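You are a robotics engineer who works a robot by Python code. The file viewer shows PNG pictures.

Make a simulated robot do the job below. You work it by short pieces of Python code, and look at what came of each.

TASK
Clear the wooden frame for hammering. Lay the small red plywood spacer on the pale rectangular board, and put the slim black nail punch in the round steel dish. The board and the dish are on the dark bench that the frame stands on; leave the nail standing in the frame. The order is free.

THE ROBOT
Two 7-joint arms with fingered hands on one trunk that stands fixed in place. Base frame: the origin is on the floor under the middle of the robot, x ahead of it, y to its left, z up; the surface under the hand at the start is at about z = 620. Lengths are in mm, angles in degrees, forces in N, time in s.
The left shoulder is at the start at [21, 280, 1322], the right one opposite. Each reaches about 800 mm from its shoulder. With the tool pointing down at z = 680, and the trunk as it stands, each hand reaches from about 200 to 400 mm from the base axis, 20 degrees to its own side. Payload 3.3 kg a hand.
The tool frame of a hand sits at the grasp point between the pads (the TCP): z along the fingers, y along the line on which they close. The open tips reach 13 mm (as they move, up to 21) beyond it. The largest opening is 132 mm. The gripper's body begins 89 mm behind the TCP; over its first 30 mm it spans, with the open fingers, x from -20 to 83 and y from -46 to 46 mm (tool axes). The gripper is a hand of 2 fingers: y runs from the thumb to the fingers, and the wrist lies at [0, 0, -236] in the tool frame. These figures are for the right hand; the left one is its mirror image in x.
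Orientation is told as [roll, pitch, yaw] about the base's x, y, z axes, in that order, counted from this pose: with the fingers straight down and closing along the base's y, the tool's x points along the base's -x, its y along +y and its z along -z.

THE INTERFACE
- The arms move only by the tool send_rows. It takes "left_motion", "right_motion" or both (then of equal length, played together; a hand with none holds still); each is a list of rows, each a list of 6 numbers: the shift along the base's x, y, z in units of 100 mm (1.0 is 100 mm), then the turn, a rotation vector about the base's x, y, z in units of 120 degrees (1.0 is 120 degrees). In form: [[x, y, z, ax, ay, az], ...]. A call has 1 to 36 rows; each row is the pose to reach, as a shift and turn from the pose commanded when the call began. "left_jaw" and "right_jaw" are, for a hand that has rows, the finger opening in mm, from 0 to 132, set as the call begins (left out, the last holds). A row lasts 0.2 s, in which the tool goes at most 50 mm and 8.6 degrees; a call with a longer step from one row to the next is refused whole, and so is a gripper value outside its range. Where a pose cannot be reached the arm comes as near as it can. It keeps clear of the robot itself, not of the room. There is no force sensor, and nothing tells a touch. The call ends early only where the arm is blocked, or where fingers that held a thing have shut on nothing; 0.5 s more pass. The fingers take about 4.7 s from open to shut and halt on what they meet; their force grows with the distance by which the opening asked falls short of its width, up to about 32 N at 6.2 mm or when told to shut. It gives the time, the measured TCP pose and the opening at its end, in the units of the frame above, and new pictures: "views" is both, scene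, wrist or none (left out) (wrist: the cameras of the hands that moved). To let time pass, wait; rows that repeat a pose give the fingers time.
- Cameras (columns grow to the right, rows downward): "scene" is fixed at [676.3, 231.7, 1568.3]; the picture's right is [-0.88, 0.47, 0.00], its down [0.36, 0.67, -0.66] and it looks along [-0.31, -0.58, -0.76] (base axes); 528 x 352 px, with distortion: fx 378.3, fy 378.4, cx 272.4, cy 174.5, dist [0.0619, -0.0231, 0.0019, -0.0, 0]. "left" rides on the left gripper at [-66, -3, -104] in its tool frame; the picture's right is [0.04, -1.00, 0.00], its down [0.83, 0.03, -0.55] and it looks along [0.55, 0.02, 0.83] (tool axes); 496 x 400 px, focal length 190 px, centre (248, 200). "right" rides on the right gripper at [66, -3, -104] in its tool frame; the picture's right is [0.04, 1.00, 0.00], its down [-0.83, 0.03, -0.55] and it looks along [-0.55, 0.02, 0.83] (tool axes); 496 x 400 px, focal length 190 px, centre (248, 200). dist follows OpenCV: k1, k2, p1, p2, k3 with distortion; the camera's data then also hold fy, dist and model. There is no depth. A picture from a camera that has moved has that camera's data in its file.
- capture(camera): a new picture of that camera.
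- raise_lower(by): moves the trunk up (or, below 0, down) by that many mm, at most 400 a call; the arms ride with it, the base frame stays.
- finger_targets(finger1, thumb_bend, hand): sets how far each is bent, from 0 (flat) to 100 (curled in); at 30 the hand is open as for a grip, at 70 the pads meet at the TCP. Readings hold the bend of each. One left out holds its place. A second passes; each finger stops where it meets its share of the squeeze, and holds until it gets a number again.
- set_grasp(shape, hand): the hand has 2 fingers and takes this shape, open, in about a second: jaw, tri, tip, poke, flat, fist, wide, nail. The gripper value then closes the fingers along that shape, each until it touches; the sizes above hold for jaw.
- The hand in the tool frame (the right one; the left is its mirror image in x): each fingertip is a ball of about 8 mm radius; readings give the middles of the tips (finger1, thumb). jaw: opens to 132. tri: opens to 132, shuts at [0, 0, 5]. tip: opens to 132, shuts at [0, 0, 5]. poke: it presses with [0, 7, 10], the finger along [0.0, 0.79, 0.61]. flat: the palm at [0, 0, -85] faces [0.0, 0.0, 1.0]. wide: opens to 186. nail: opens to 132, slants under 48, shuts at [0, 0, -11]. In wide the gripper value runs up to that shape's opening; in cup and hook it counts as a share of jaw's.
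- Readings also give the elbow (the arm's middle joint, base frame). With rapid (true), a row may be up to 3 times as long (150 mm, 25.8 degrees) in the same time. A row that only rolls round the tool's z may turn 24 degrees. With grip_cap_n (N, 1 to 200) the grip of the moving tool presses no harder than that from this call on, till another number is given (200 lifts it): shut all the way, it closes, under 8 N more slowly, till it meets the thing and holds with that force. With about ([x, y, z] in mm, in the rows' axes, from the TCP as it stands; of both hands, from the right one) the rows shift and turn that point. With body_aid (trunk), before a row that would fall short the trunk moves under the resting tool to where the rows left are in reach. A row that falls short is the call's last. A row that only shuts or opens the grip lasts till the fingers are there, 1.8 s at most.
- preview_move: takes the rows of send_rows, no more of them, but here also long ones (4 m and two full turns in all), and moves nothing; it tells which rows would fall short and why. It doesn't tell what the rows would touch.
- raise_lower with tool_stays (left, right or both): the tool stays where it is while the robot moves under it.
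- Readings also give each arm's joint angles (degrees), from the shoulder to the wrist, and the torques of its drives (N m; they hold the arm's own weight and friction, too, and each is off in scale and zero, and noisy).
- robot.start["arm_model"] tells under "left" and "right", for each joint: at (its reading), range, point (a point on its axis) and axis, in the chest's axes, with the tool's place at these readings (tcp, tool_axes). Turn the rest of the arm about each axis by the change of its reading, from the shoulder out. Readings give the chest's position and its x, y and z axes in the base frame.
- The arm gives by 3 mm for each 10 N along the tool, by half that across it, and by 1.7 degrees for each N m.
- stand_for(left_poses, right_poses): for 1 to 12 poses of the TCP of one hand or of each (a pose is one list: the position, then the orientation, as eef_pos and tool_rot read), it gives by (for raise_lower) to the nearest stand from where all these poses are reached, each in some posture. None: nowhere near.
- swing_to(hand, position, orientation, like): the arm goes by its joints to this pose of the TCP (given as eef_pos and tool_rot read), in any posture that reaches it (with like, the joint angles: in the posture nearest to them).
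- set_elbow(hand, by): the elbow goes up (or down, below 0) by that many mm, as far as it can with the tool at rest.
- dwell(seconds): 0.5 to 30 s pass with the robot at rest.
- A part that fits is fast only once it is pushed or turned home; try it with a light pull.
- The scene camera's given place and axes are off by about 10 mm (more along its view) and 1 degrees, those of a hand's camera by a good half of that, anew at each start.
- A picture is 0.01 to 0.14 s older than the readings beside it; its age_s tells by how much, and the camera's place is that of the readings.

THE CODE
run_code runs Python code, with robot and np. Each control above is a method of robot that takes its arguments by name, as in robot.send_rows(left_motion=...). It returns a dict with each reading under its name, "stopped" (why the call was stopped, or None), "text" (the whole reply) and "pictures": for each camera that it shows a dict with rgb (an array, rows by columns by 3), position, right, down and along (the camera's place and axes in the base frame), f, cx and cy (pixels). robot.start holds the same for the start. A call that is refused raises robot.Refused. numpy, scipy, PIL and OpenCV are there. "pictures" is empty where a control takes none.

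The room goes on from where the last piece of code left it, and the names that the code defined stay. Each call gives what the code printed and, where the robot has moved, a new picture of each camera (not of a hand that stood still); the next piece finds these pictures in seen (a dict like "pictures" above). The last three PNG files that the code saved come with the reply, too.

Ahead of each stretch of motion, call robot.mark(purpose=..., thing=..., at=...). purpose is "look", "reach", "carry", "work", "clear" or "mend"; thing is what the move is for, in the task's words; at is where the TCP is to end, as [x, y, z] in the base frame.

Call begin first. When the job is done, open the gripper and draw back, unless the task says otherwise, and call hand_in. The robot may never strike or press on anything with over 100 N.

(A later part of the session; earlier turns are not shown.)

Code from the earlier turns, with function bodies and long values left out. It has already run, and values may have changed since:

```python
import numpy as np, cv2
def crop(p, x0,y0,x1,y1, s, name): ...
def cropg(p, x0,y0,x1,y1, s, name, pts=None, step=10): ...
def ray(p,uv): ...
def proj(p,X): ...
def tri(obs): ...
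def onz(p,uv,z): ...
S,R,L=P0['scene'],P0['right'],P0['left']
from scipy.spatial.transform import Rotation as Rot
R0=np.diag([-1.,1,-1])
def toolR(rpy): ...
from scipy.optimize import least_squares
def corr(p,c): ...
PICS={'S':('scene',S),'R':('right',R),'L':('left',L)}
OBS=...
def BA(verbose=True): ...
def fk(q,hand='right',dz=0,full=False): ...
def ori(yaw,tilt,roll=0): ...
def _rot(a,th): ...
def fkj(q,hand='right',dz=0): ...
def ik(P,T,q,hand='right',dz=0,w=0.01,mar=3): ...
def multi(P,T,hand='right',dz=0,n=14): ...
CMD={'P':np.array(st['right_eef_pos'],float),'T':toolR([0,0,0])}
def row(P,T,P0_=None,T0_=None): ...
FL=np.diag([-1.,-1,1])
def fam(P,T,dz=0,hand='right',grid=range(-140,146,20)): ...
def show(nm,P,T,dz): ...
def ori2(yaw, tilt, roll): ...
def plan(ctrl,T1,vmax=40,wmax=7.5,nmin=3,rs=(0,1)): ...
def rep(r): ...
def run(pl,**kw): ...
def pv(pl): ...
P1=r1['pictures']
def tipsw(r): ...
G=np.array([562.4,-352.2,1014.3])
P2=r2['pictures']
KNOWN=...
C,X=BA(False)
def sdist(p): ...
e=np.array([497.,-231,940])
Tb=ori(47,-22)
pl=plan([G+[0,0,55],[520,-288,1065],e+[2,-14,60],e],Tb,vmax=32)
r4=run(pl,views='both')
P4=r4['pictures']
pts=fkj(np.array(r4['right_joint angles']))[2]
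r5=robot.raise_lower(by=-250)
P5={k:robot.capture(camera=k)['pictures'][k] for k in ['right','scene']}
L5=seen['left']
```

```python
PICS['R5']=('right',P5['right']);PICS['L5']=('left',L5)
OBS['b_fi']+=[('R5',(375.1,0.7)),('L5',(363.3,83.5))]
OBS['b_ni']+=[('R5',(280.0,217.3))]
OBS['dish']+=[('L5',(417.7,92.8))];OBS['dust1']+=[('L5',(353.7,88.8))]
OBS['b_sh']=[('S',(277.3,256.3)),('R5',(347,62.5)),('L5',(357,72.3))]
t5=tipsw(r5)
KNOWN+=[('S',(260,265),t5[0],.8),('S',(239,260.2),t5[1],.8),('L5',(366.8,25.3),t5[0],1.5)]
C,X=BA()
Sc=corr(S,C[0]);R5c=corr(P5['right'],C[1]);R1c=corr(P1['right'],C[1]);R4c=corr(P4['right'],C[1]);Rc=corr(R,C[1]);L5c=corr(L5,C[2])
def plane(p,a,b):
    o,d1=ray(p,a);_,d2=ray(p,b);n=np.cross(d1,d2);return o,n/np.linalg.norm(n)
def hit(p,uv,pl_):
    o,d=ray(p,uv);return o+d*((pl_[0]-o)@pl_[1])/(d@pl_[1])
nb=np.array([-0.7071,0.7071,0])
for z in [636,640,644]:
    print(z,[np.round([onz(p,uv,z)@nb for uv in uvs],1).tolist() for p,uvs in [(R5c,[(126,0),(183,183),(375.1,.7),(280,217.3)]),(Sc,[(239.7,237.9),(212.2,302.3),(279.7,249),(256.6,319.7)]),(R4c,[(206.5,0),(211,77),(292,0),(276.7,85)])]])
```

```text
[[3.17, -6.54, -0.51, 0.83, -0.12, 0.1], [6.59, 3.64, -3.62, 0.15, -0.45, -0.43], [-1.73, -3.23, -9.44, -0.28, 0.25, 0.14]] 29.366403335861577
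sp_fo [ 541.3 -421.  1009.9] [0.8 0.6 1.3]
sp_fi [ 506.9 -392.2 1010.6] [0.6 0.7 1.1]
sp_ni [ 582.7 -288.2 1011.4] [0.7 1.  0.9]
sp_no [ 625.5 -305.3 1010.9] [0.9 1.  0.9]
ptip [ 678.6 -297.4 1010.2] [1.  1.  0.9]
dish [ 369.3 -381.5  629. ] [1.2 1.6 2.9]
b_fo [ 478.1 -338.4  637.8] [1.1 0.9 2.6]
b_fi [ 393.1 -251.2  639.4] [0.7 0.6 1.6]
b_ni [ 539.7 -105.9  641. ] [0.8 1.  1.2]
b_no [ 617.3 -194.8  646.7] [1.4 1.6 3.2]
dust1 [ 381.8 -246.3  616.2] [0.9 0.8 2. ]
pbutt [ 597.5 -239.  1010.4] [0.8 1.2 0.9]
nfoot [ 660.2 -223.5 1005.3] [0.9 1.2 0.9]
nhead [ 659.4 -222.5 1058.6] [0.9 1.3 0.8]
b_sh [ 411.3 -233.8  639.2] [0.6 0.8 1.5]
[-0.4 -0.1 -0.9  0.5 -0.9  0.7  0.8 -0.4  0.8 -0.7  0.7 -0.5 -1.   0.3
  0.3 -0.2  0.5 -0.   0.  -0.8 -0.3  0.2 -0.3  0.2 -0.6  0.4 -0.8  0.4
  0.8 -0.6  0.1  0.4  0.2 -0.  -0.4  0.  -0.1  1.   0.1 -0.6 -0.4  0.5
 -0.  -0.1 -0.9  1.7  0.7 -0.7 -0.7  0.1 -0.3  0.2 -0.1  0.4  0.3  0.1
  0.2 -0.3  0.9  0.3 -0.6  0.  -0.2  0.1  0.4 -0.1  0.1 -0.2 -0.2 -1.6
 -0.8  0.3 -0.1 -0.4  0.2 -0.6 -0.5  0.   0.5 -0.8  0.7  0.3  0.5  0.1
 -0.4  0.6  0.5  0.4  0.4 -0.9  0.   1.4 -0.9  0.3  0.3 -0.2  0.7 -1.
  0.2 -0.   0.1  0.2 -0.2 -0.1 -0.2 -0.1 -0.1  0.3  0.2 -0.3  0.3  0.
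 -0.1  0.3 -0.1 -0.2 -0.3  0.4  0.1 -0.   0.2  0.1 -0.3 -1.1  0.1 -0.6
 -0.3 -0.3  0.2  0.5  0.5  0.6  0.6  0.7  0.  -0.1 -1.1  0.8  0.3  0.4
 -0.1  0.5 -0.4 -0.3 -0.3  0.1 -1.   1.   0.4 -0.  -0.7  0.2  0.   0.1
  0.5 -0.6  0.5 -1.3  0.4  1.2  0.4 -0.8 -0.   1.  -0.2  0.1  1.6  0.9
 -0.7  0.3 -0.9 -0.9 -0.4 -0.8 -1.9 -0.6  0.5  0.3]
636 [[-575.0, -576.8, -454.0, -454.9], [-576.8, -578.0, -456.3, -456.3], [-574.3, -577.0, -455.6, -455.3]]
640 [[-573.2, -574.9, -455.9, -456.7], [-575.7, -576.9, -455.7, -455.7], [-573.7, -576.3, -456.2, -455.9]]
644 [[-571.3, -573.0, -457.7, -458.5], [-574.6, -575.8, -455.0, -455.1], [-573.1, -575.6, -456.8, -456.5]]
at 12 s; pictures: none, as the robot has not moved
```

```python
e=CMD['P']+[11,10,-40.5]
pl=plan([CMD['P']+[10,9,-22],e],Tb,vmax=14)
txt=robot.preview_move(right_motion=[row(p,t) for p,t in pl])['text'];print(txt)
if txt.startswith('every'):
    robot.mark(purpose='carry',thing='red plywood spacer',at=e.tolist())
    r6=run(pl,views='both');P6=r6['pictures']
    cropg(P6['right'],100,0,440,290,4,'a.png',[proj(corr(P6['right'],C[1]),X[k]) for k in X if k[0]=='b'],step=20)
    cropg(P6['scene'],195,190,305,340,7,'b.png',[proj(corr(S,C[0]),t) for t in tipsw(r6)])
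    print(r5['right_joint torques'],r6['right_joint torques'])
```

```text
every row is in reach
right fingertips at the last pose, as now bent (base frame): [[486.0, -200.0, 646.0], [527.0, -239.0, 647.0]]
stopped None t 13.3 pos [504.3, -221.2, 654.1] cmd [ 508.  -221.   649.5] rot [0.0, -22.2, 47.1] w 41.0 tips [[0.1, 29.3, 5.7], [0.2, -27.7, 4.4]] q [100.4, -17.9, 140.9, 79.7, 50.4, -7.3, 68.2] elbow [322.3, -208.2, 1081.0] chest [18.9, 0.4, 1072.5]
[20.25, 0.09, -4.18, -1.48, 0.23, -0.16, 0.05] [14.54, -0.79, -1.96, -0.88, -0.04, 0.14, 0.02]
at 13 s; pictures: scene, right, a.png, b.png
```

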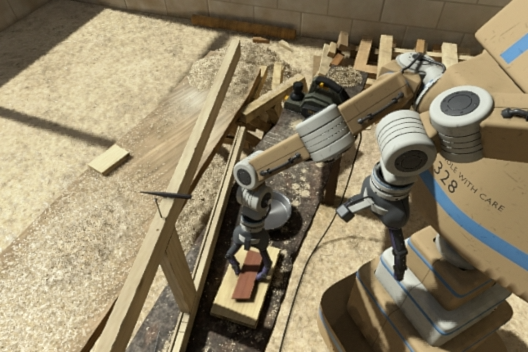

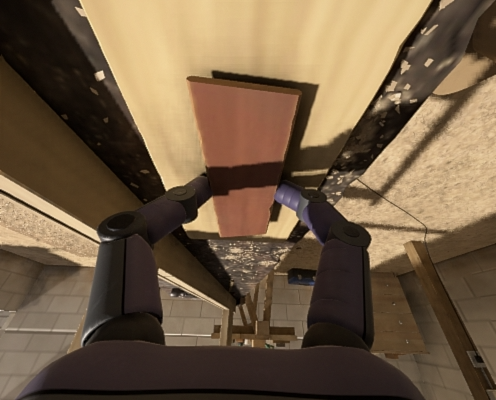

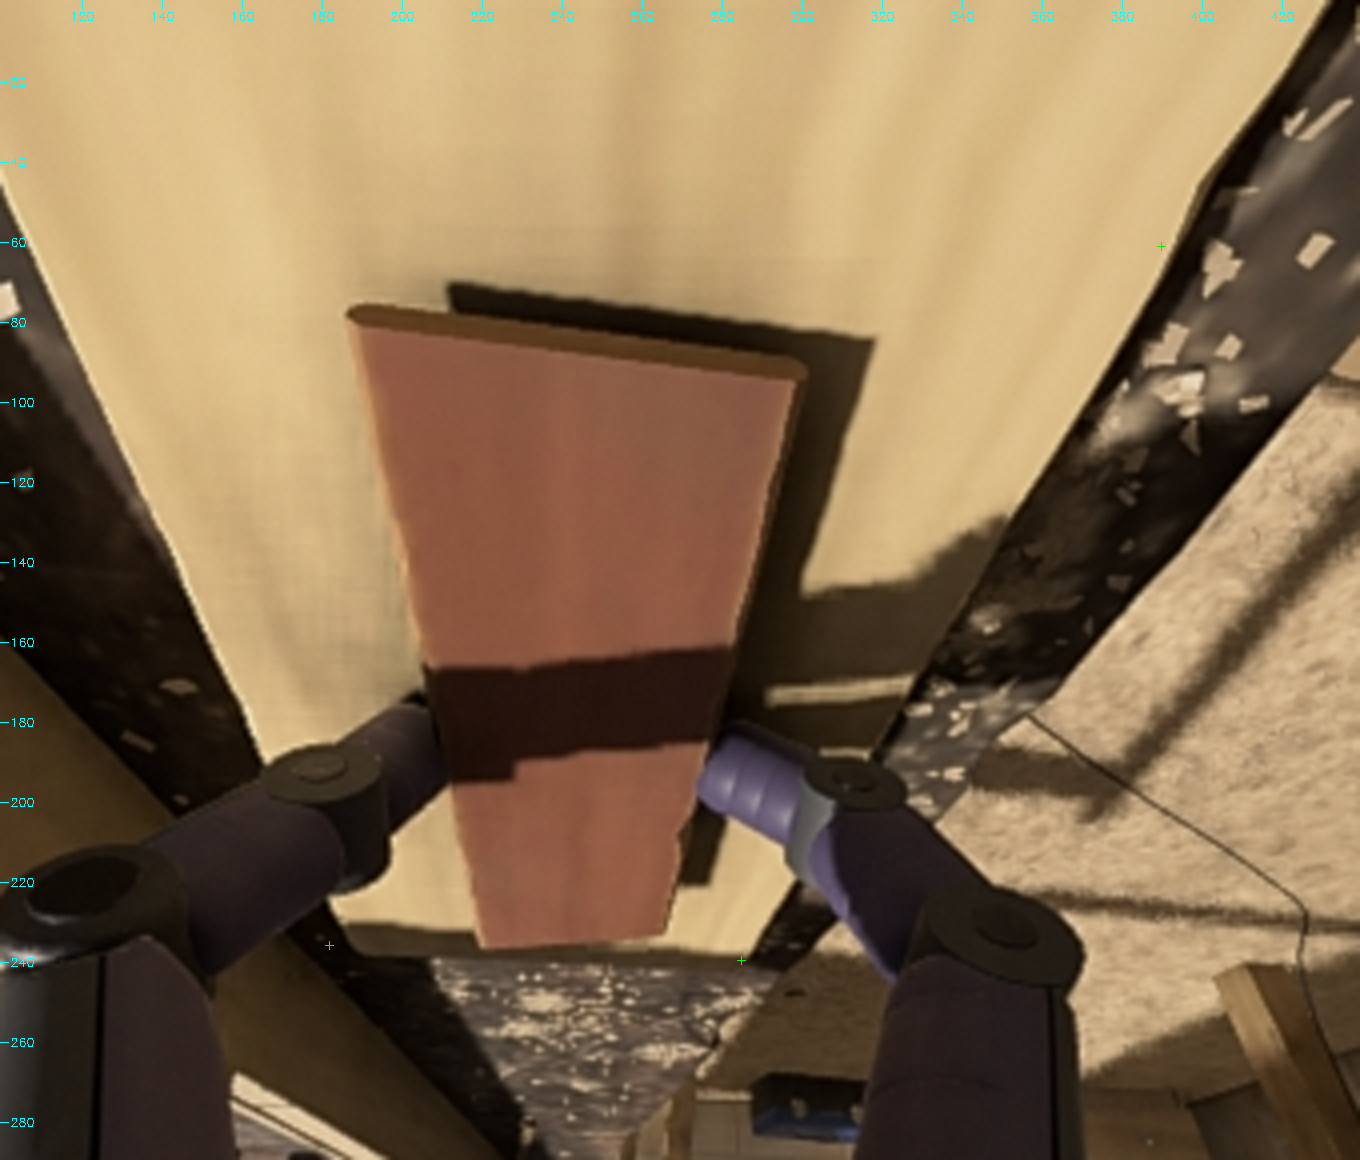

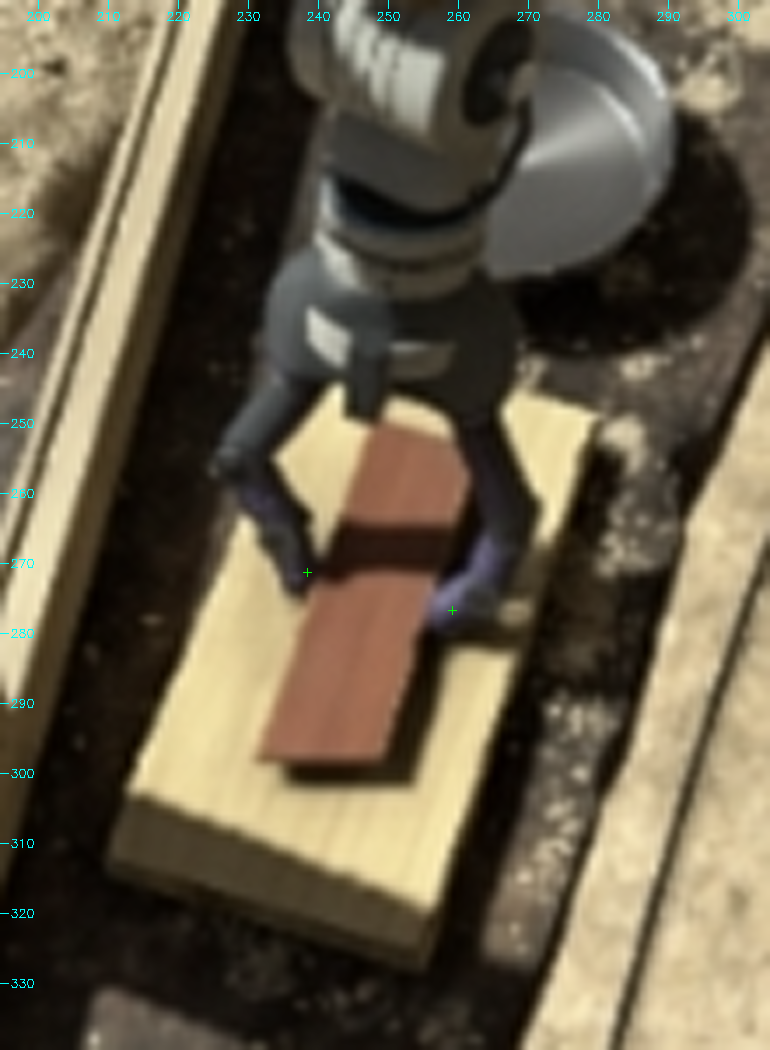

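```python
robot.mark(purpose='clear',thing='red plywood spacer',at=(CMD['P']+[0,0,250]).tolist())
r7=run([(CMD['P'],Tb)],right_jaw=58,views='both');P7=r7['pictures']
cropg(P7['right'],100,0,440,290,4,'a.png',step=20)
cropg(P7['scene'],195,190,305,340,7,'b.png')
print(r7['right_joint torques'])
```

```text
stopped None t 14.8 pos [506.8, -222.5, 655.1] cmd [ 508.  -221.   649.5] rot [-0.1, -22.4, 47.0] w 60.6 tips [[-0.6, 36.0, 5.4], [-0.4, -41.5, 5.3]] q [100.4, -17.7, 140.9, 79.4, 50.3, -7.2, 68.4] elbow [319.6, -208.9, 1081.6] chest [19.3, 0.4, 1072.4]
[12.92, -1.2, -1.01, -0.18, 0.47, 0.76, 0.01]
at 15 s; pictures: scene, right, a.png, b.png
```

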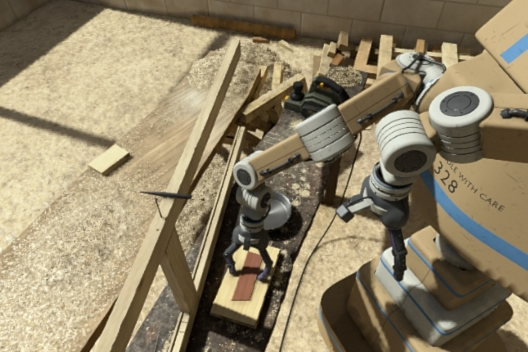

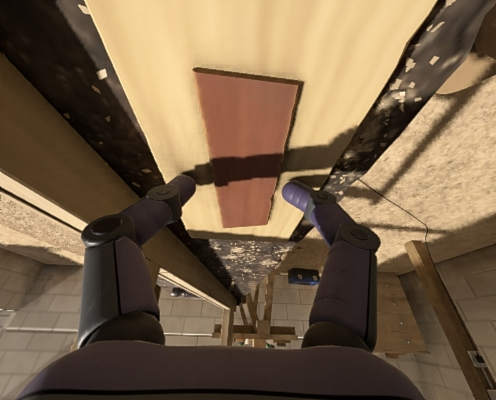

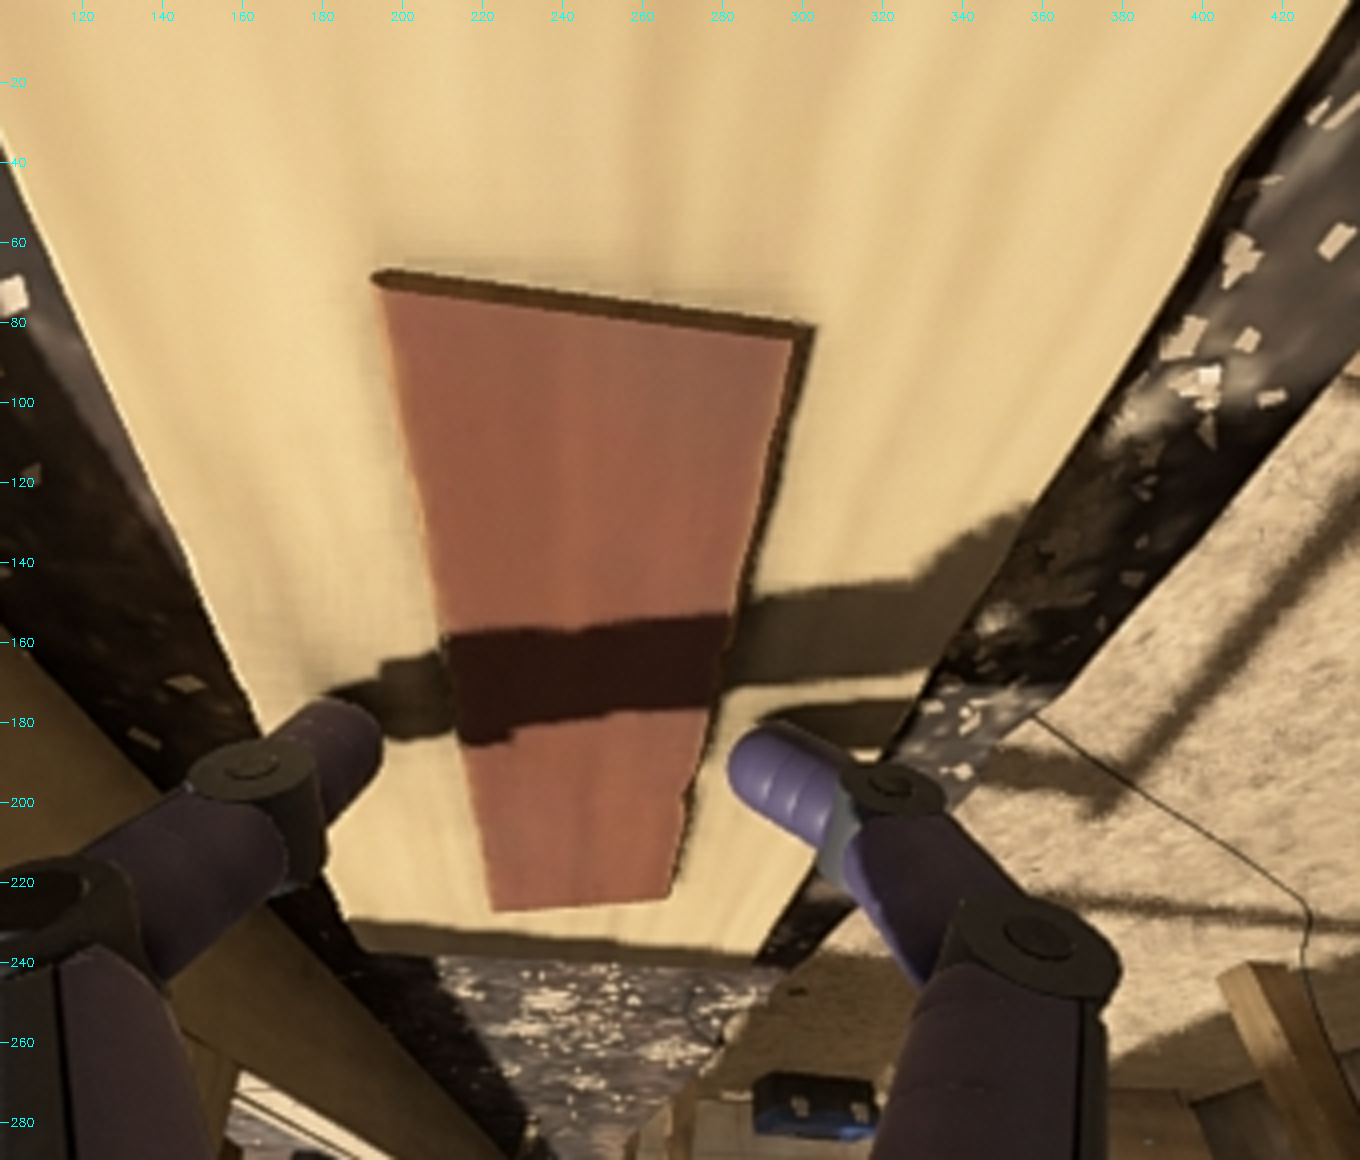

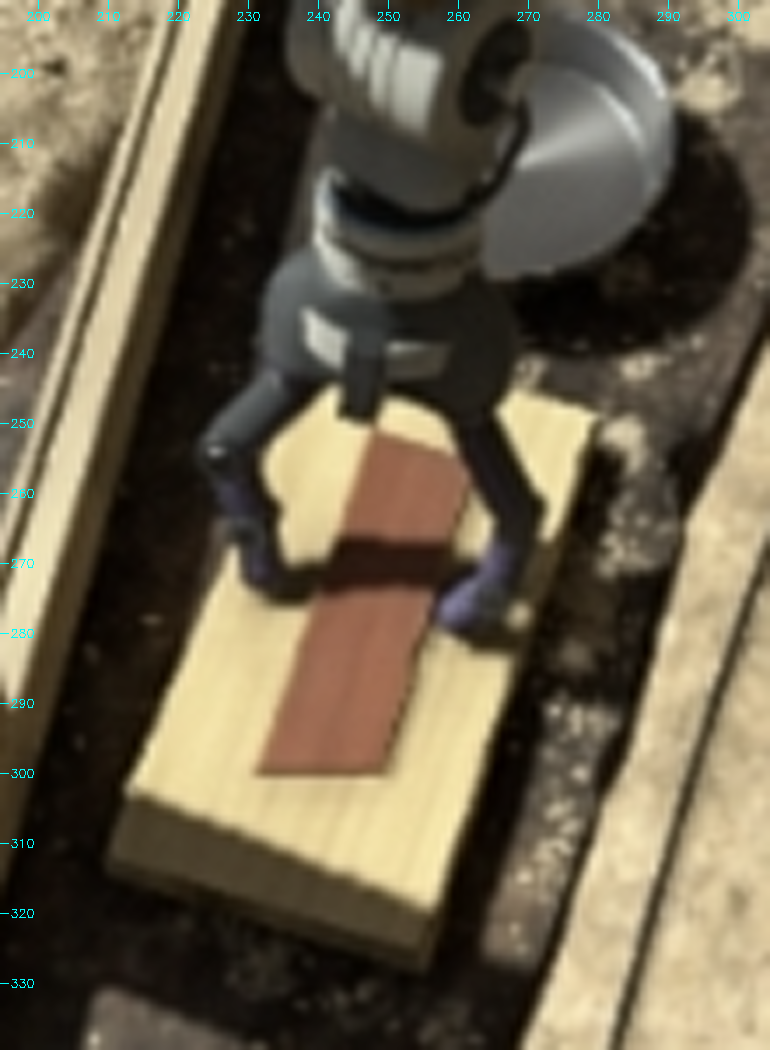

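```python
ax=X['ptip']-X['pbutt'];Lp=np.linalg.norm(ax);ax/=Lp;pyaw=np.degrees(np.arctan2(ax[1],ax[0]));print(Lp,pyaw)
R2c=corr(P2['right'],C[1])
for p,uvs in [(Sc,[(177,193),(174,198.5),(165,192),(161.5,198.5)]),(R1c,[(249.8,210),(248.7,218),(233.3,210),(233.4,218)]),(R2c,[(249.7,244),(247.7,254.5),(230.3,244),(230.8,254.5)])]:
    print([round(float((onz(p,uv,1005.7)-X['pbutt'])@ax),1) for uv in uvs])
Gp=X['pbutt']+18*ax
for dz in [-50,0,50,100]:
    for tilt,roll in [(-12,15),(-15,10),(-15,15),(-8,20),(-18,5)]:
        T=ori2(pyaw,tilt,roll)@FL
        print(dz,tilt,roll,*[(np.round(q).astype(int).tolist(),round(e,1)) for q,e in [ik(Gp-d*T[:,2],T,[99,-5,146,42,29,41,-15],dz=dz) for d in (5,55)]])
```

```text
100.00909340482445 -35.730690085594844
[30.2, 31.8, 53.7, 55.2]
[30.6, 31.5, 54.3, 55.0]
[31.3, 32.7, 53.9, 55.0]
-50 -12 15 ([108, -10, 144, 49, 48, 29, -13], np.float64(0.0)) ([117, -12, 144, 58, 50, 29, -15], np.float64(0.0))
-50 -15 10 ([108, -13, 144, 49, 43, 33, -13], np.float64(0.0)) ([117, -16, 144, 58, 46, 33, -14], np.float64(0.0))
-50 -15 15 ([110, -14, 144, 56, 43, 24, -16], np.float64(0.0)) ([119, -16, 144, 65, 46, 25, -18], np.float64(0.0))
-50 -8 20 ([106, -5, 144, 43, 55, 27, -11], np.float64(0.0)) ([115, -6, 144, 54, 56, 27, -15], np.float64(0.0))
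-50 -18 5 ([107, -17, 142, 47, 40, 37, -12], np.float64(0.1)) ([105, -20, 112, 38, 71, 22, 14], np.float64(0.1))
0 -12 15 ([101, -10, 144, 47, 44, 25, -14], np.float64(0.0)) ([111, -13, 144, 59, 46, 24, -17], np.float64(0.0))
0 -15 10 ([102, -13, 144, 47, 39, 29, -14], np.float64(0.0)) ([111, -17, 144, 58, 42, 28, -16], np.float64(0.0))
0 -15 15 ([104, -13, 144, 54, 40, 21, -16], np.float64(0.0)) ([113, -16, 144, 66, 42, 20, -19], np.float64(0.0))
0 -8 20 ([99, -4, 144, 41, 51, 23, -12], np.float64(0.0)) ([109, -7, 144, 55, 53, 22, -17], np.float64(0.0))
0 -18 5 ([101, -16, 144, 46, 34, 34, -14], np.float64(0.0)) ([110, -20, 144, 56, 37, 33, -15], np.float64(0.8))
50 -12 15 ([94, -8, 144, 40, 41, 24, -13], np.float64(0.0)) ([105, -12, 144, 57, 43, 20, -18], np.float64(0.0))
50 -15 10 ([94, -12, 144, 41, 36, 28, -14], np.float64(0.0)) ([105, -16, 144, 56, 38, 24, -17], np.float64(0.0))
50 -15 15 ([96, -12, 144, 48, 36, 19, -16], np.float64(0.0)) ([106, -16, 144, 63, 39, 16, -19], np.float64(0.0))
50 -8 20 ([90, -2, 144, 32, 49, 23, -10], np.float64(0.0)) ([103, -6, 144, 52, 49, 19, -18], np.float64(0.0))
50 -18 5 ([93, -15, 144, 39, 30, 33, -14], np.float64(0.0)) ([104, -20, 144, 55, 33, 29, -16], np.float64(0.0))
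100 -12 15 ([82, -4, 144, 23, 40, 27, -9], np.float64(0.0)) ([97, -11, 144, 51, 40, 18, -17], np.float64(0.0))
100 -15 10 ([83, -8, 144, 26, 34, 31, -11], np.float64(0.0)) ([97, -15, 144, 51, 35, 22, -16], np.float64(0.0))
100 -15 15 ([87, -9, 144, 38, 34, 19, -14], np.float64(0.0)) ([99, -15, 144, 58, 36, 13, -19], np.float64(0.0))
100 -8 20 ([79, 2, 144, 16, 47, 24, -6], np.float64(5.0)) ([95, -5, 144, 46, 47, 17, -17], np.float64(0.0))
100 -18 5 ([82, -10, 144, 23, 28, 37, -12], np.float64(0.0)) ([87, -20, 110, 35, 55, 15, 14], np.float64(0.1))
at 15 s; pictures: none, as the robot has not moved
```

```python
r8=robot.raise_lower(by=250)
CMD['P']=CMD['P']+[0,0,250];rep(r8);print(r8['chest axes'],r8['left_eef_pos'])
Tp=ori2(pyaw,-13,14)@FL
Bp=X['pbutt']+19*ax
Gp=Bp-5*Tp[:,2]
prep=Gp-38*Tp[:,2]
for c1,c2 in [([515,-226,1020],prep+[-30,0,25])]:
    pl=plan([c1,c2,prep],Tp,wmax=8.3)
    pv(pl+[(Gp,Tp),(Gp+[0,0,30],Tp)])
for p,t in pl: print(p,round(sdist(p)),[ (round(sdist(w)),round(w[2])) for w in [p+t@v for v in ([0,40,13],[0,-40,13],[0,70,-50],[0,-70,-50],[83,0,-89])]])
```

```text
stopped the held thing left the tool; the commanded pose is now the measured one t 15.7 pos [506.6, -222.3, 655.3] cmd [ 508.  -221.   899.5] rot [0.1, -22.2, 46.9] w 56.7 tips [[-0.6, 36.0, 5.4], [0.3, -36.8, 4.8]] q [100.1, -18.0, 140.2, 79.4, 50.9, -7.4, 68.8] elbow [318.6, -208.6, 1079.2] chest [19.7, -0.8, 1071.2]
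[[0.9969, 0.0001, -0.0781], [0.0, 1.0, 0.0009], [0.0781, -0.0009, 0.9969]] [346.4, -11.8, 991.2]
every row is in reach
right fingertips at the last pose, as now bent (base frame): [[591.0, -279.0, 786.0], [632.0, -222.0, 804.0]]
[ 508.9 -221.6  911.7] 124 [(163, 899), (83, 901), (196, 957), (56, 960), (132, 964)]
[ 510.5 -222.6  927.1] 122 [(161, 913), (81, 917), (194, 970), (54, 978), (124, 981)]
[ 513.2 -224.1  944.8] 119 [(158, 929), (79, 936), (191, 986), (52, 998), (113, 1001)]
[ 517.2 -226.2  963.5] 115 [(153, 946), (75, 956), (185, 1002), (49, 1019), (101, 1022)]
[ 522.4 -228.8  982.2] 109 [(146, 963), (70, 976), (178, 1018), (46, 1041), (86, 1044)]
[ 528.9 -231.8 1000. ] 102 [(136, 980), (65, 996), (168, 1034), (43, 1062), (71, 1065)]
[ 536.5 -235.2 1016.1] 94 [(125, 994), (60, 1013), (155, 1048), (41, 1080), (55, 1086)]
[ 544.9 -238.7 1029.8] 85 [(113, 1007), (54, 1028), (142, 1060), (38, 1096), (39, 1104)]
[ 553.8 -242.1 1040.8] 76 [(100, 1017), (48, 1039), (127, 1070), (37, 1108), (23, 1120)]
[ 562.6 -245.2 1048.8] 67 [(86, 1025), (43, 1048), (111, 1077), (36, 1117), (10, 1132)]
[ 571.1 -247.8 1054. ] 58 [(73, 1030), (39, 1053), (96, 1082), (36, 1122), (-2, 1142)]
[ 579.  -249.9 1056.5] 51 [(61, 1033), (36, 1055), (82, 1084), (37, 1124), (-11, 1148)]
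[ 585.8 -251.3 1056.7] 44 [(50, 1033), (33, 1055), (69, 1085), (39, 1124), (-18, 1152)]
[ 591.5 -252.2 1055.5] 39 [(42, 1033), (32, 1054), (58, 1084), (41, 1121), (-23, 1154)]
[ 595.9 -252.6 1053.3] 36 [(35, 1031), (31, 1051), (49, 1083), (43, 1118), (-26, 1154)]
[ 599.1 -252.6 1051. ] 33 [(30, 1029), (30, 1048), (43, 1081), (45, 1115), (-28, 1153)]
at 16 s; pictures: scene, right
```

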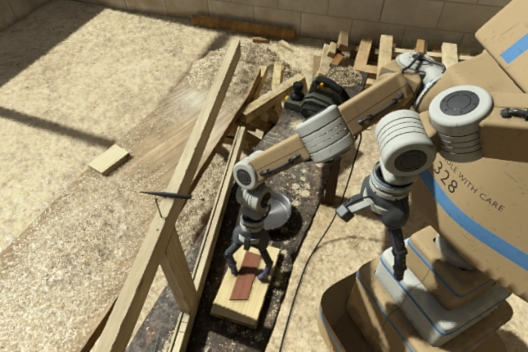

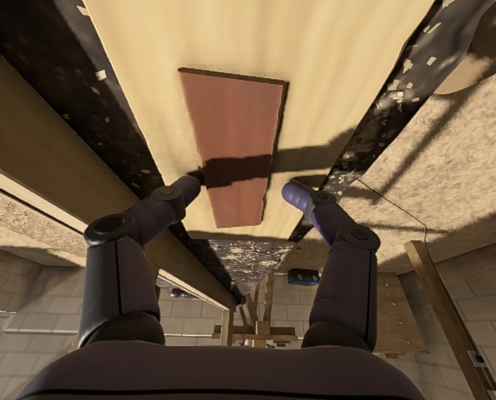

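```python
CMD['P']=np.array(r8['right_eef_pos'],float);CMD['T']=toolR(r8['right_tool_rot'])
c=robot.capture(camera='right');P8=c['pictures']
print(r8['text'])
cropg(P8['right'],140,50,360,250,6,'a.png',step=20)
cropg(robot.capture(camera='scene')['pictures']['scene'],205,230,295,335,10,'b.png')
cropg(robot.capture(camera='left')['pictures']['left'],290,0,450,100,8,'c.png')
```

```text
time: 15.7
left_eef_pos: [346.4, -11.8, 991.2]
left_tool_rot: [0.1, 0.0, -0.1]
left_width: 131.9
left_shape: jaw
left_bend: [30.0, 30.0]
left_fingertips: [[-0.1, 73.4, 4.6], [0.2, -74.9, 5.4]]
left_joint angles: [157.7, -16.4, -128.9, 83.5, -26.9, 65.0, -62.5]
left_joint torques: [8.97, 7.51, 1.52, -4.71, -0.04, -0.01, -0.04]
left_elbow: [173.9, 176.6, 1311.0]
right_eef_pos: [506.6, -222.3, 655.3]
right_tool_rot: [0.1, -22.2, 46.9]
right_width: 56.7
right_shape: jaw
right_bend: [53.0, 53.0]
right_fingertips: [[-0.6, 36.0, 5.4], [0.3, -36.8, 4.8]]
right_joint angles: [100.1, -18.0, 140.2, 79.4, 50.9, -7.4, 68.8]
right_joint torques: [18.49, -0.83, -3.18, -1.08, 0.22, -0.12, -0.01]
right_elbow: [318.6, -208.6, 1079.2]
trunk travel left (down, up): [-355.0, 406.0]
chest position: [19.7, -0.8, 1071.2]
chest axes: [[0.9969, 0.0001, -0.0781], [0.0, 1.0, 0.0009], [0.0781, -0.0009, 0.9969]]
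stopped: the held thing left the tool; the commanded pose is now the measured one
at 16 s; pictures: a.png, b.png, c.png
```

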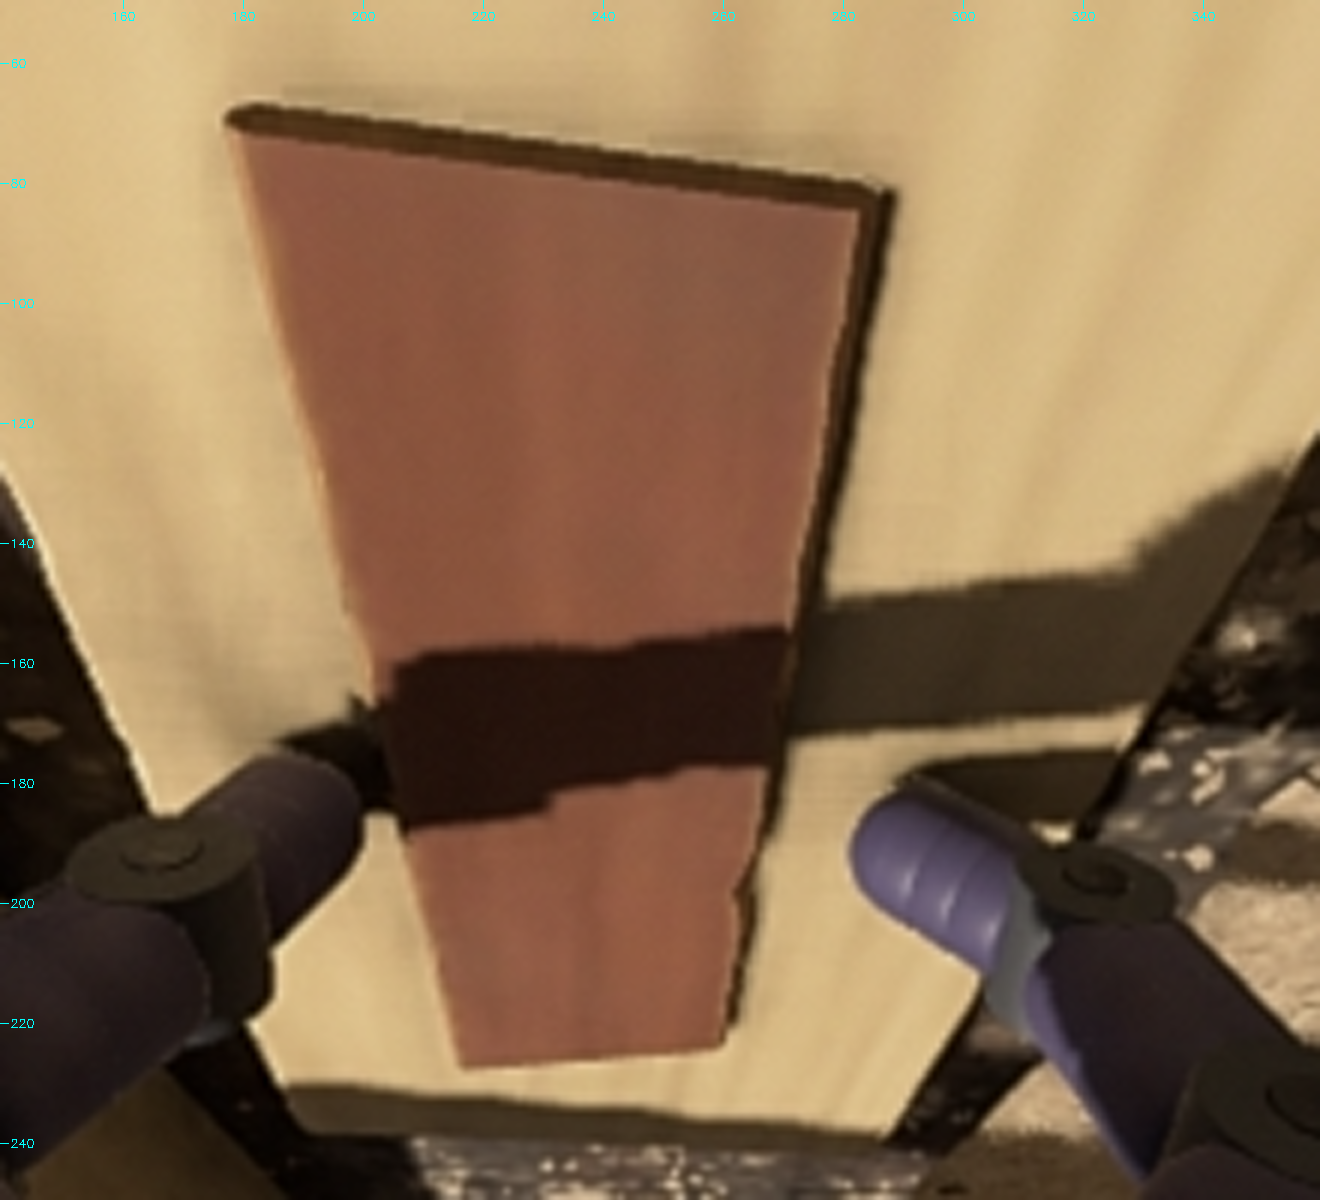

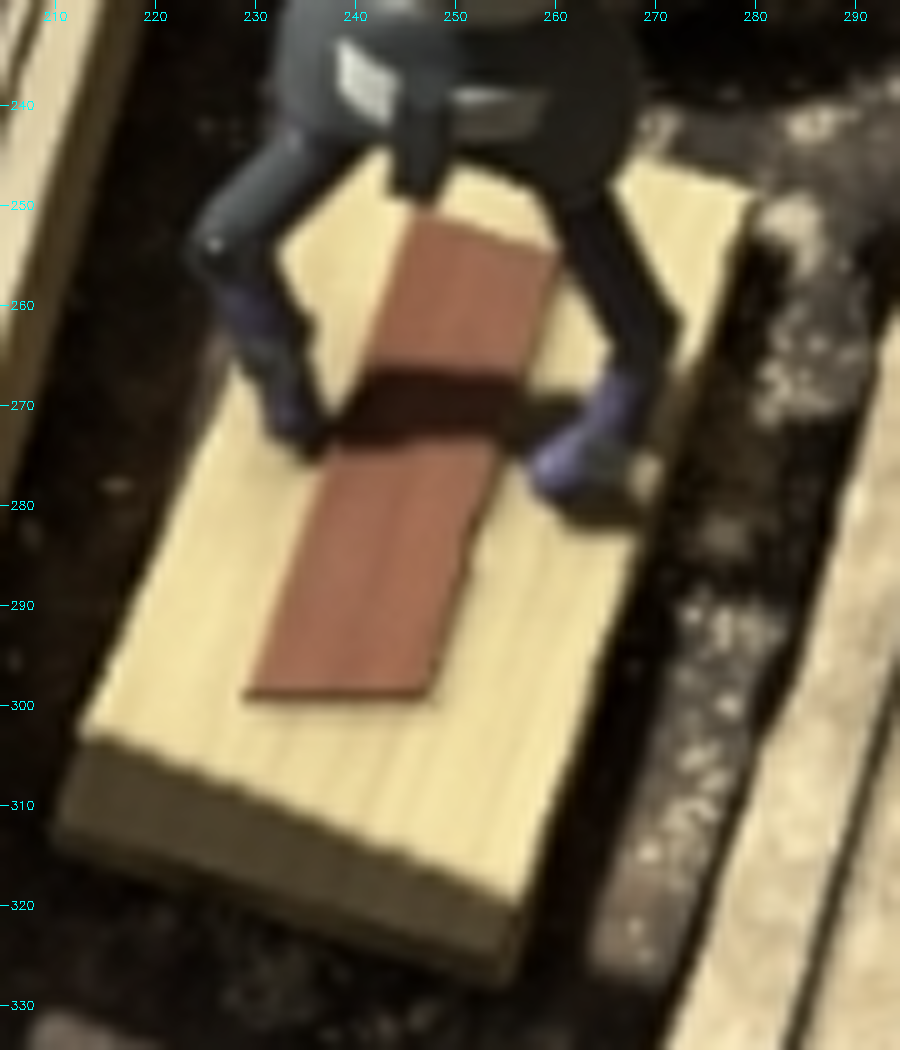

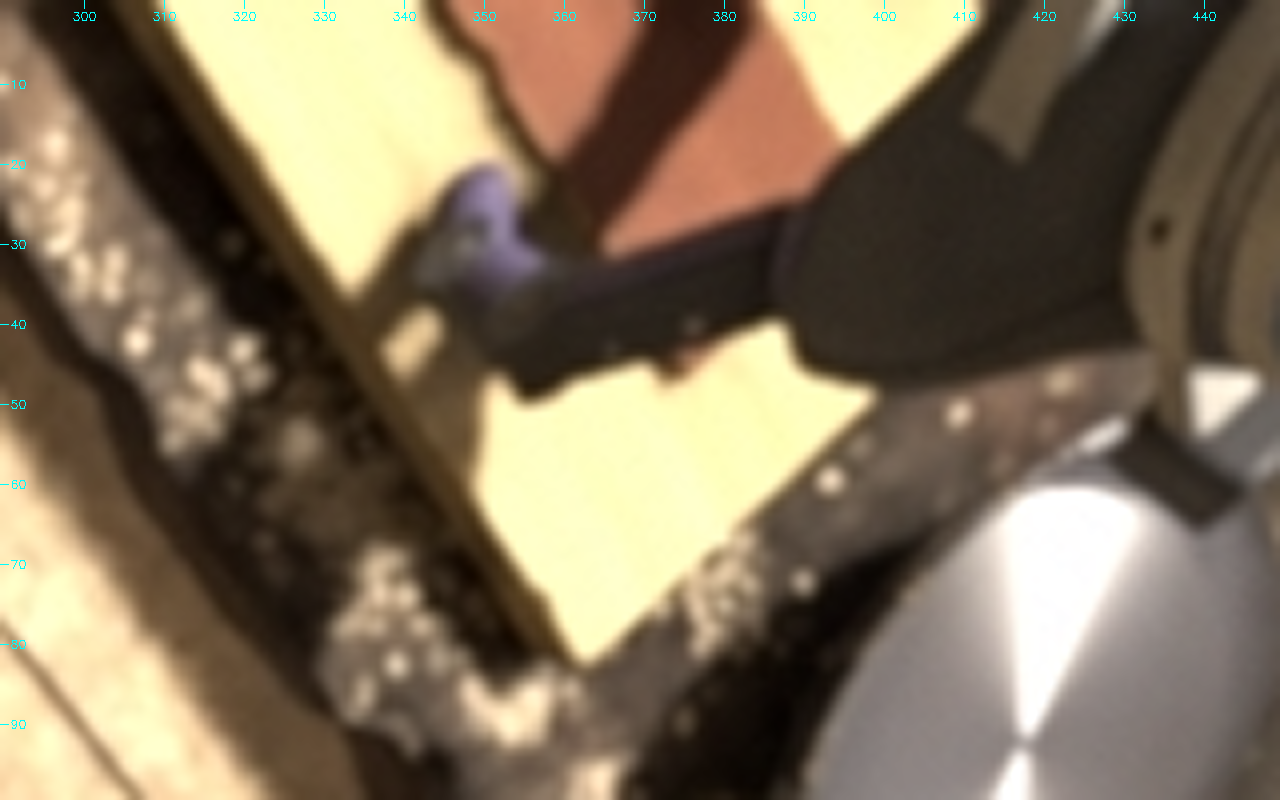

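```python
robot.mark(purpose='clear',thing='red plywood spacer',at=(CMD['P']+[0,0,250]).tolist())
r9=robot.raise_lower(by=250)
if r9['stopped'] is None: CMD['P']=CMD['P']+[0,0,250]
else: CMD['P']=np.array(r9['right_eef_pos'],float);CMD['T']=toolR(r9['right_tool_rot'])
rep(r9);print(r9['chest axes'],r9['left_eef_pos'])
pl=plan([[512,-226,1025],prep+[-35,0,25],prep],Tp,wmax=8.3)
pv(pl+[(Gp,Tp),(Gp+[0,0,30],Tp)])
print(len(pl),prep,Gp,Bp)
```

```text
stopped None t 19.3 pos [506.9, -220.9, 902.8] cmd [ 506.6 -222.3  905.3] rot [0.1, -22.1, 46.9] w 57.3 tips [[-0.4, 36.6, 5.7], [0.3, -36.8, 4.8]] q [93.9, -17.5, 137.7, 73.6, 51.9, -6.0, 72.6] elbow [306.0, -212.1, 1318.9] chest [5.9, -0.8, 1321.7]
[[1.0, 0.0, -0.0086], [0.0, 1.0, 0.001], [0.0086, -0.001, 1.0]] [345.8, -12.9, 1240.6]
every row is in reach
right fingertips at the last pose, as now bent (base frame): [[592.0, -279.0, 1029.0], [633.0, -220.0, 1048.0]]
16 [ 599.1 -252.6 1051. ] [ 611.3 -250.4 1015.1] [ 612.9 -250.1 1010.4]
at 19 s; pictures: scene, right, left
```

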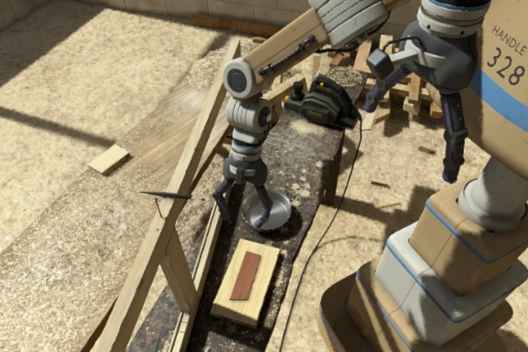

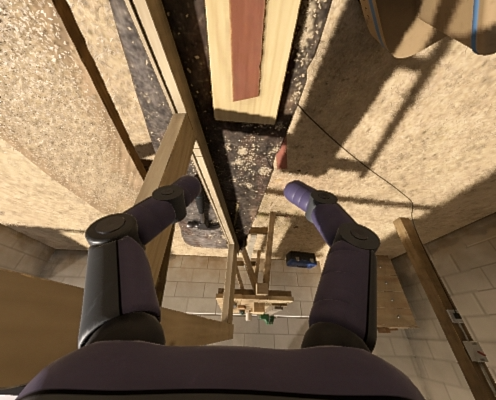

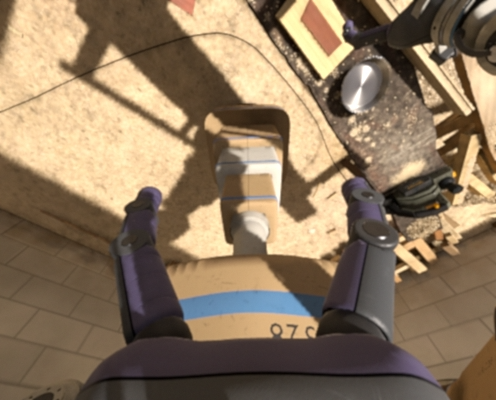

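```python
def segd(p,a,b):
    t=np.clip((p-a)@(b-a)/((b-a)@(b-a)),0,1);return np.linalg.norm(p-a-t*(b-a))
HP=[[0,24,5],[0,-24,5],[0,37,5],[0,-37,5],[0,45,-15],[0,-45,-15],[0,60,-50],[0,-60,-50],[66,0,-104]]
dp=min(segd(p+t@v,X['pbutt'],X['ptip']) for p,t in pl for v in HP)
dn=min(segd(p+t@v,X['nfoot'],X['nhead']) for p,t in pl for v in HP)
dn2=[round(segd(Gp+Tp@v,X['nfoot'],X['nhead'])) for v in HP]
print(dp,dn,dn2)
assert dp>25 and dn>30
robot.mark(purpose='reach',thing='black nail punch',at=Gp.tolist())
r10=run(pl,right_jaw=30,views='both');P10=r10['pictures']
R10c=corr(P10['right'],C[1]);t10=tipsw(r10)
print(Rot.from_matrix(Tp@R0.T).as_euler('xyz',degrees=True),toolR(r10['right_tool_rot']).T@(P10['right']['position']-r10['right_eef_pos']))
cropg(P10['right'],150,10,350,230,5,'a.png',[proj(R10c,X[k]) for k in X if k[0] in 'pn']+[proj(R10c,t) for t in t10]+[proj(R10c,Bp)],step=20)
cropg(P10['scene'],125,140,235,230,10,'b.png',[proj(Sc,t) for t in t10])
```

```text
29.78243058304309 37.73872198700667 [76, 34, 88, 26, 101, 29, 125, 39, 106]
stopped None t 23.0 pos [601.0, -251.5, 1049.2] cmd [ 599.1 -252.6 1051. ] rot [-14.6, 12.7, 141.3] w 30.4 tips [[-0.2, 23.0, 5.8], [0.1, -23.6, 4.8]] q [103.2, -17.6, 122.9, 51.8, 60.5, 12.9, -2.2] elbow [303.4, -216.1, 1372.2] chest [6.4, -1.3, 1320.9]
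[-14.4  12.6 141.1] [  66.5   -0.8 -104.7]
at 23 s; pictures: scene, right, a.png, b.png
```

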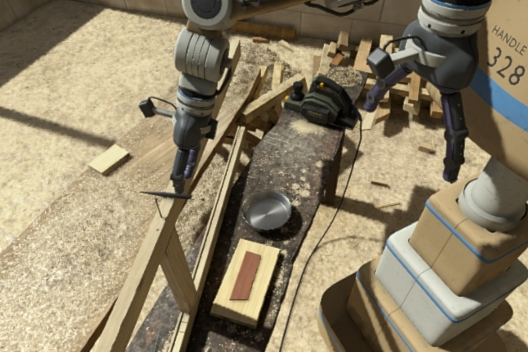

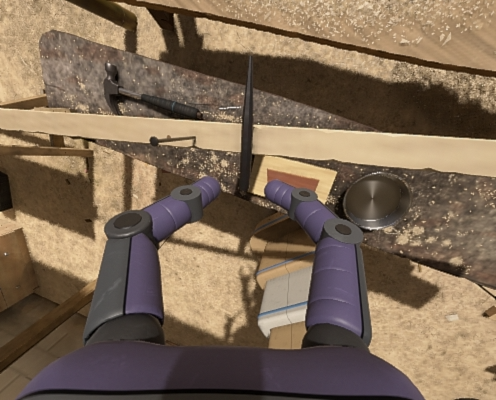

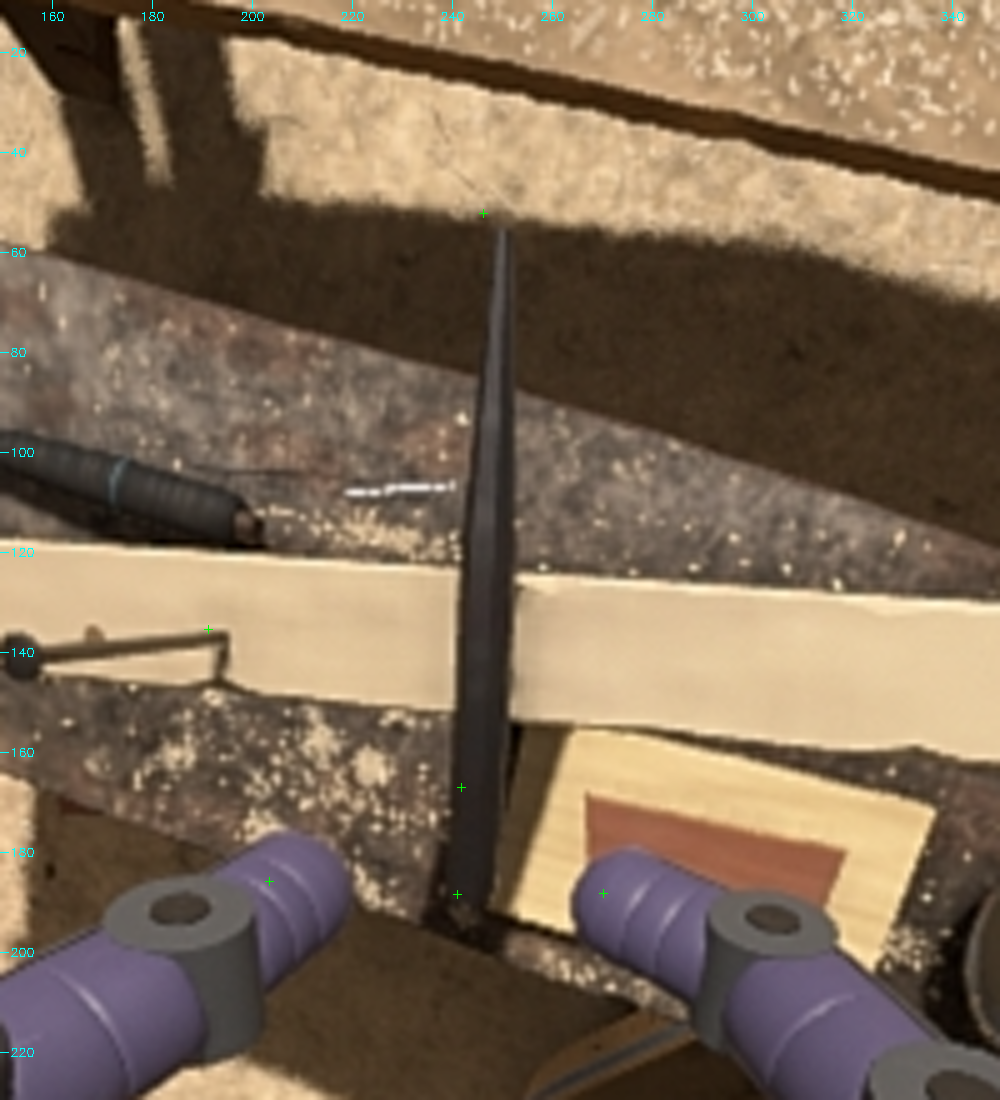

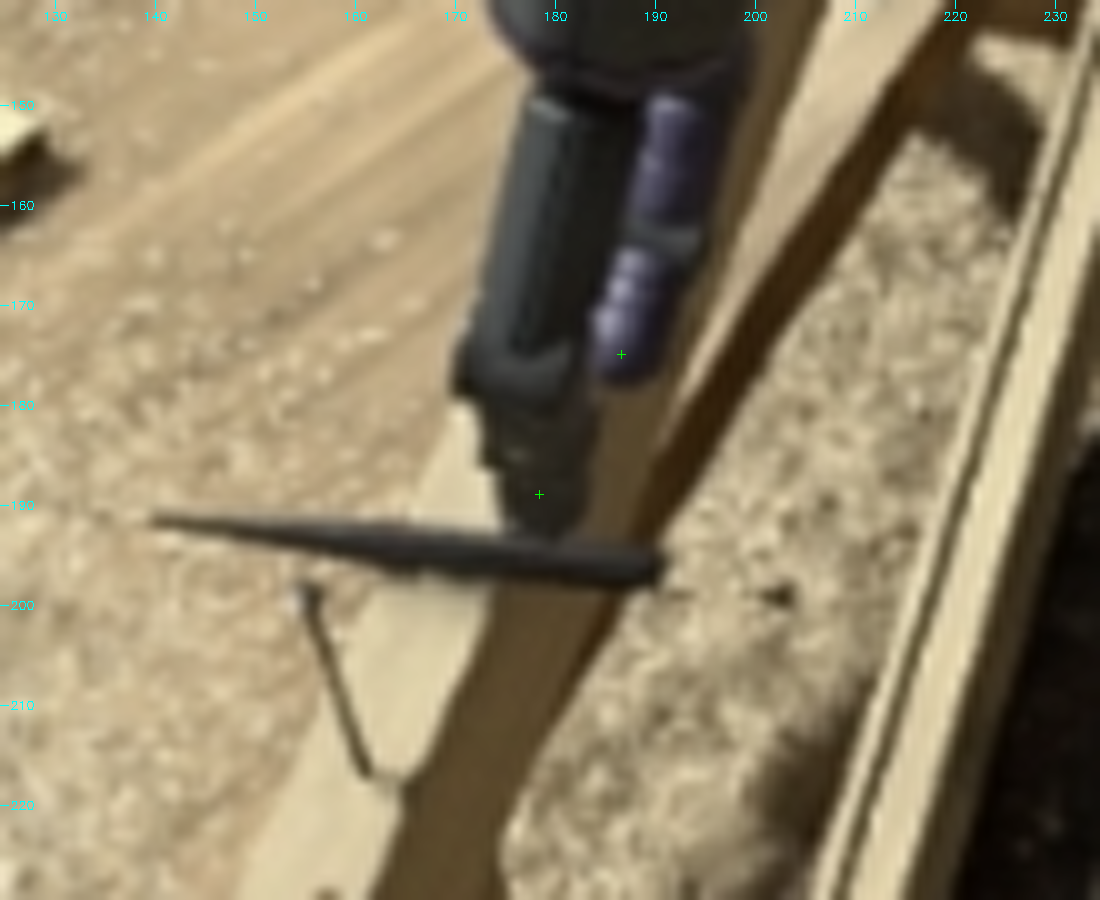

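```python
def handcam(P,T,ref=None):
    p=dict(P10['right']);T10=toolR(r10['right_tool_rot'])
    p['position']=P+T@np.array([66.8,-3,-104.2])
    for k in ['right','down','along']: p[k]=T@T10.T@P10['right'][k]
    return corr(p,C[1])
T10=toolR(r10['right_tool_rot'])
ob=dict(ptip=(250.2,55.0),pbutt=(243,189.7),nfoot=(195,137.2),nhead=(153.3,140.7))
s=least_squares(lambda P:np.concatenate([proj(handcam(P,T10),X[k])-uv for k,uv in ob.items()]),CMD['P'])
print(s.x,s.fun,CMD['P'],r10['right_eef_pos'])
hc=handcam(s.x,T10)
print([proj(hc,s.x+T10@t) for t in r10['right_fingertips']])
print('rail edge',[(onz(hc,uv,1005.7)-X['pbutt'])@ax for uv in [(220,150.3),(238,151.7),(254,154.2),(275,155.3),(238,122.5),(256,124.3)]])
cropg(P10['right'],335,160,425,240,11,'a.png',[proj(hc,X['dish'])])
g=np.clip((P10['right']['rgb']/255.)**0.55*255,0,255)
cropg(g,195,110,295,210,10,'b.png',[proj(hc,s.x+T10@t) for t in r10['right_fingertips']]+[proj(hc,X['pbutt'])])
```

```text
[ 601.9 -251.9 1051. ] [-0.3  0.3  1.  -0.4 -0.3 -0.3 -0.3  0.2] [ 599.1 -252.6 1051. ] [601.0, -251.5, 1049.2]
[array([273.3, 189. ]), array([206.3, 186.6])]
rail edge [np.float64(31.90167348379477), np.float64(31.926443754438868), np.float64(30.90190670814847), np.float64(31.387586382191312), np.float64(55.44107004508894), np.float64(54.69655089935573)]
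at 23 s; pictures: a.png, b.png
```

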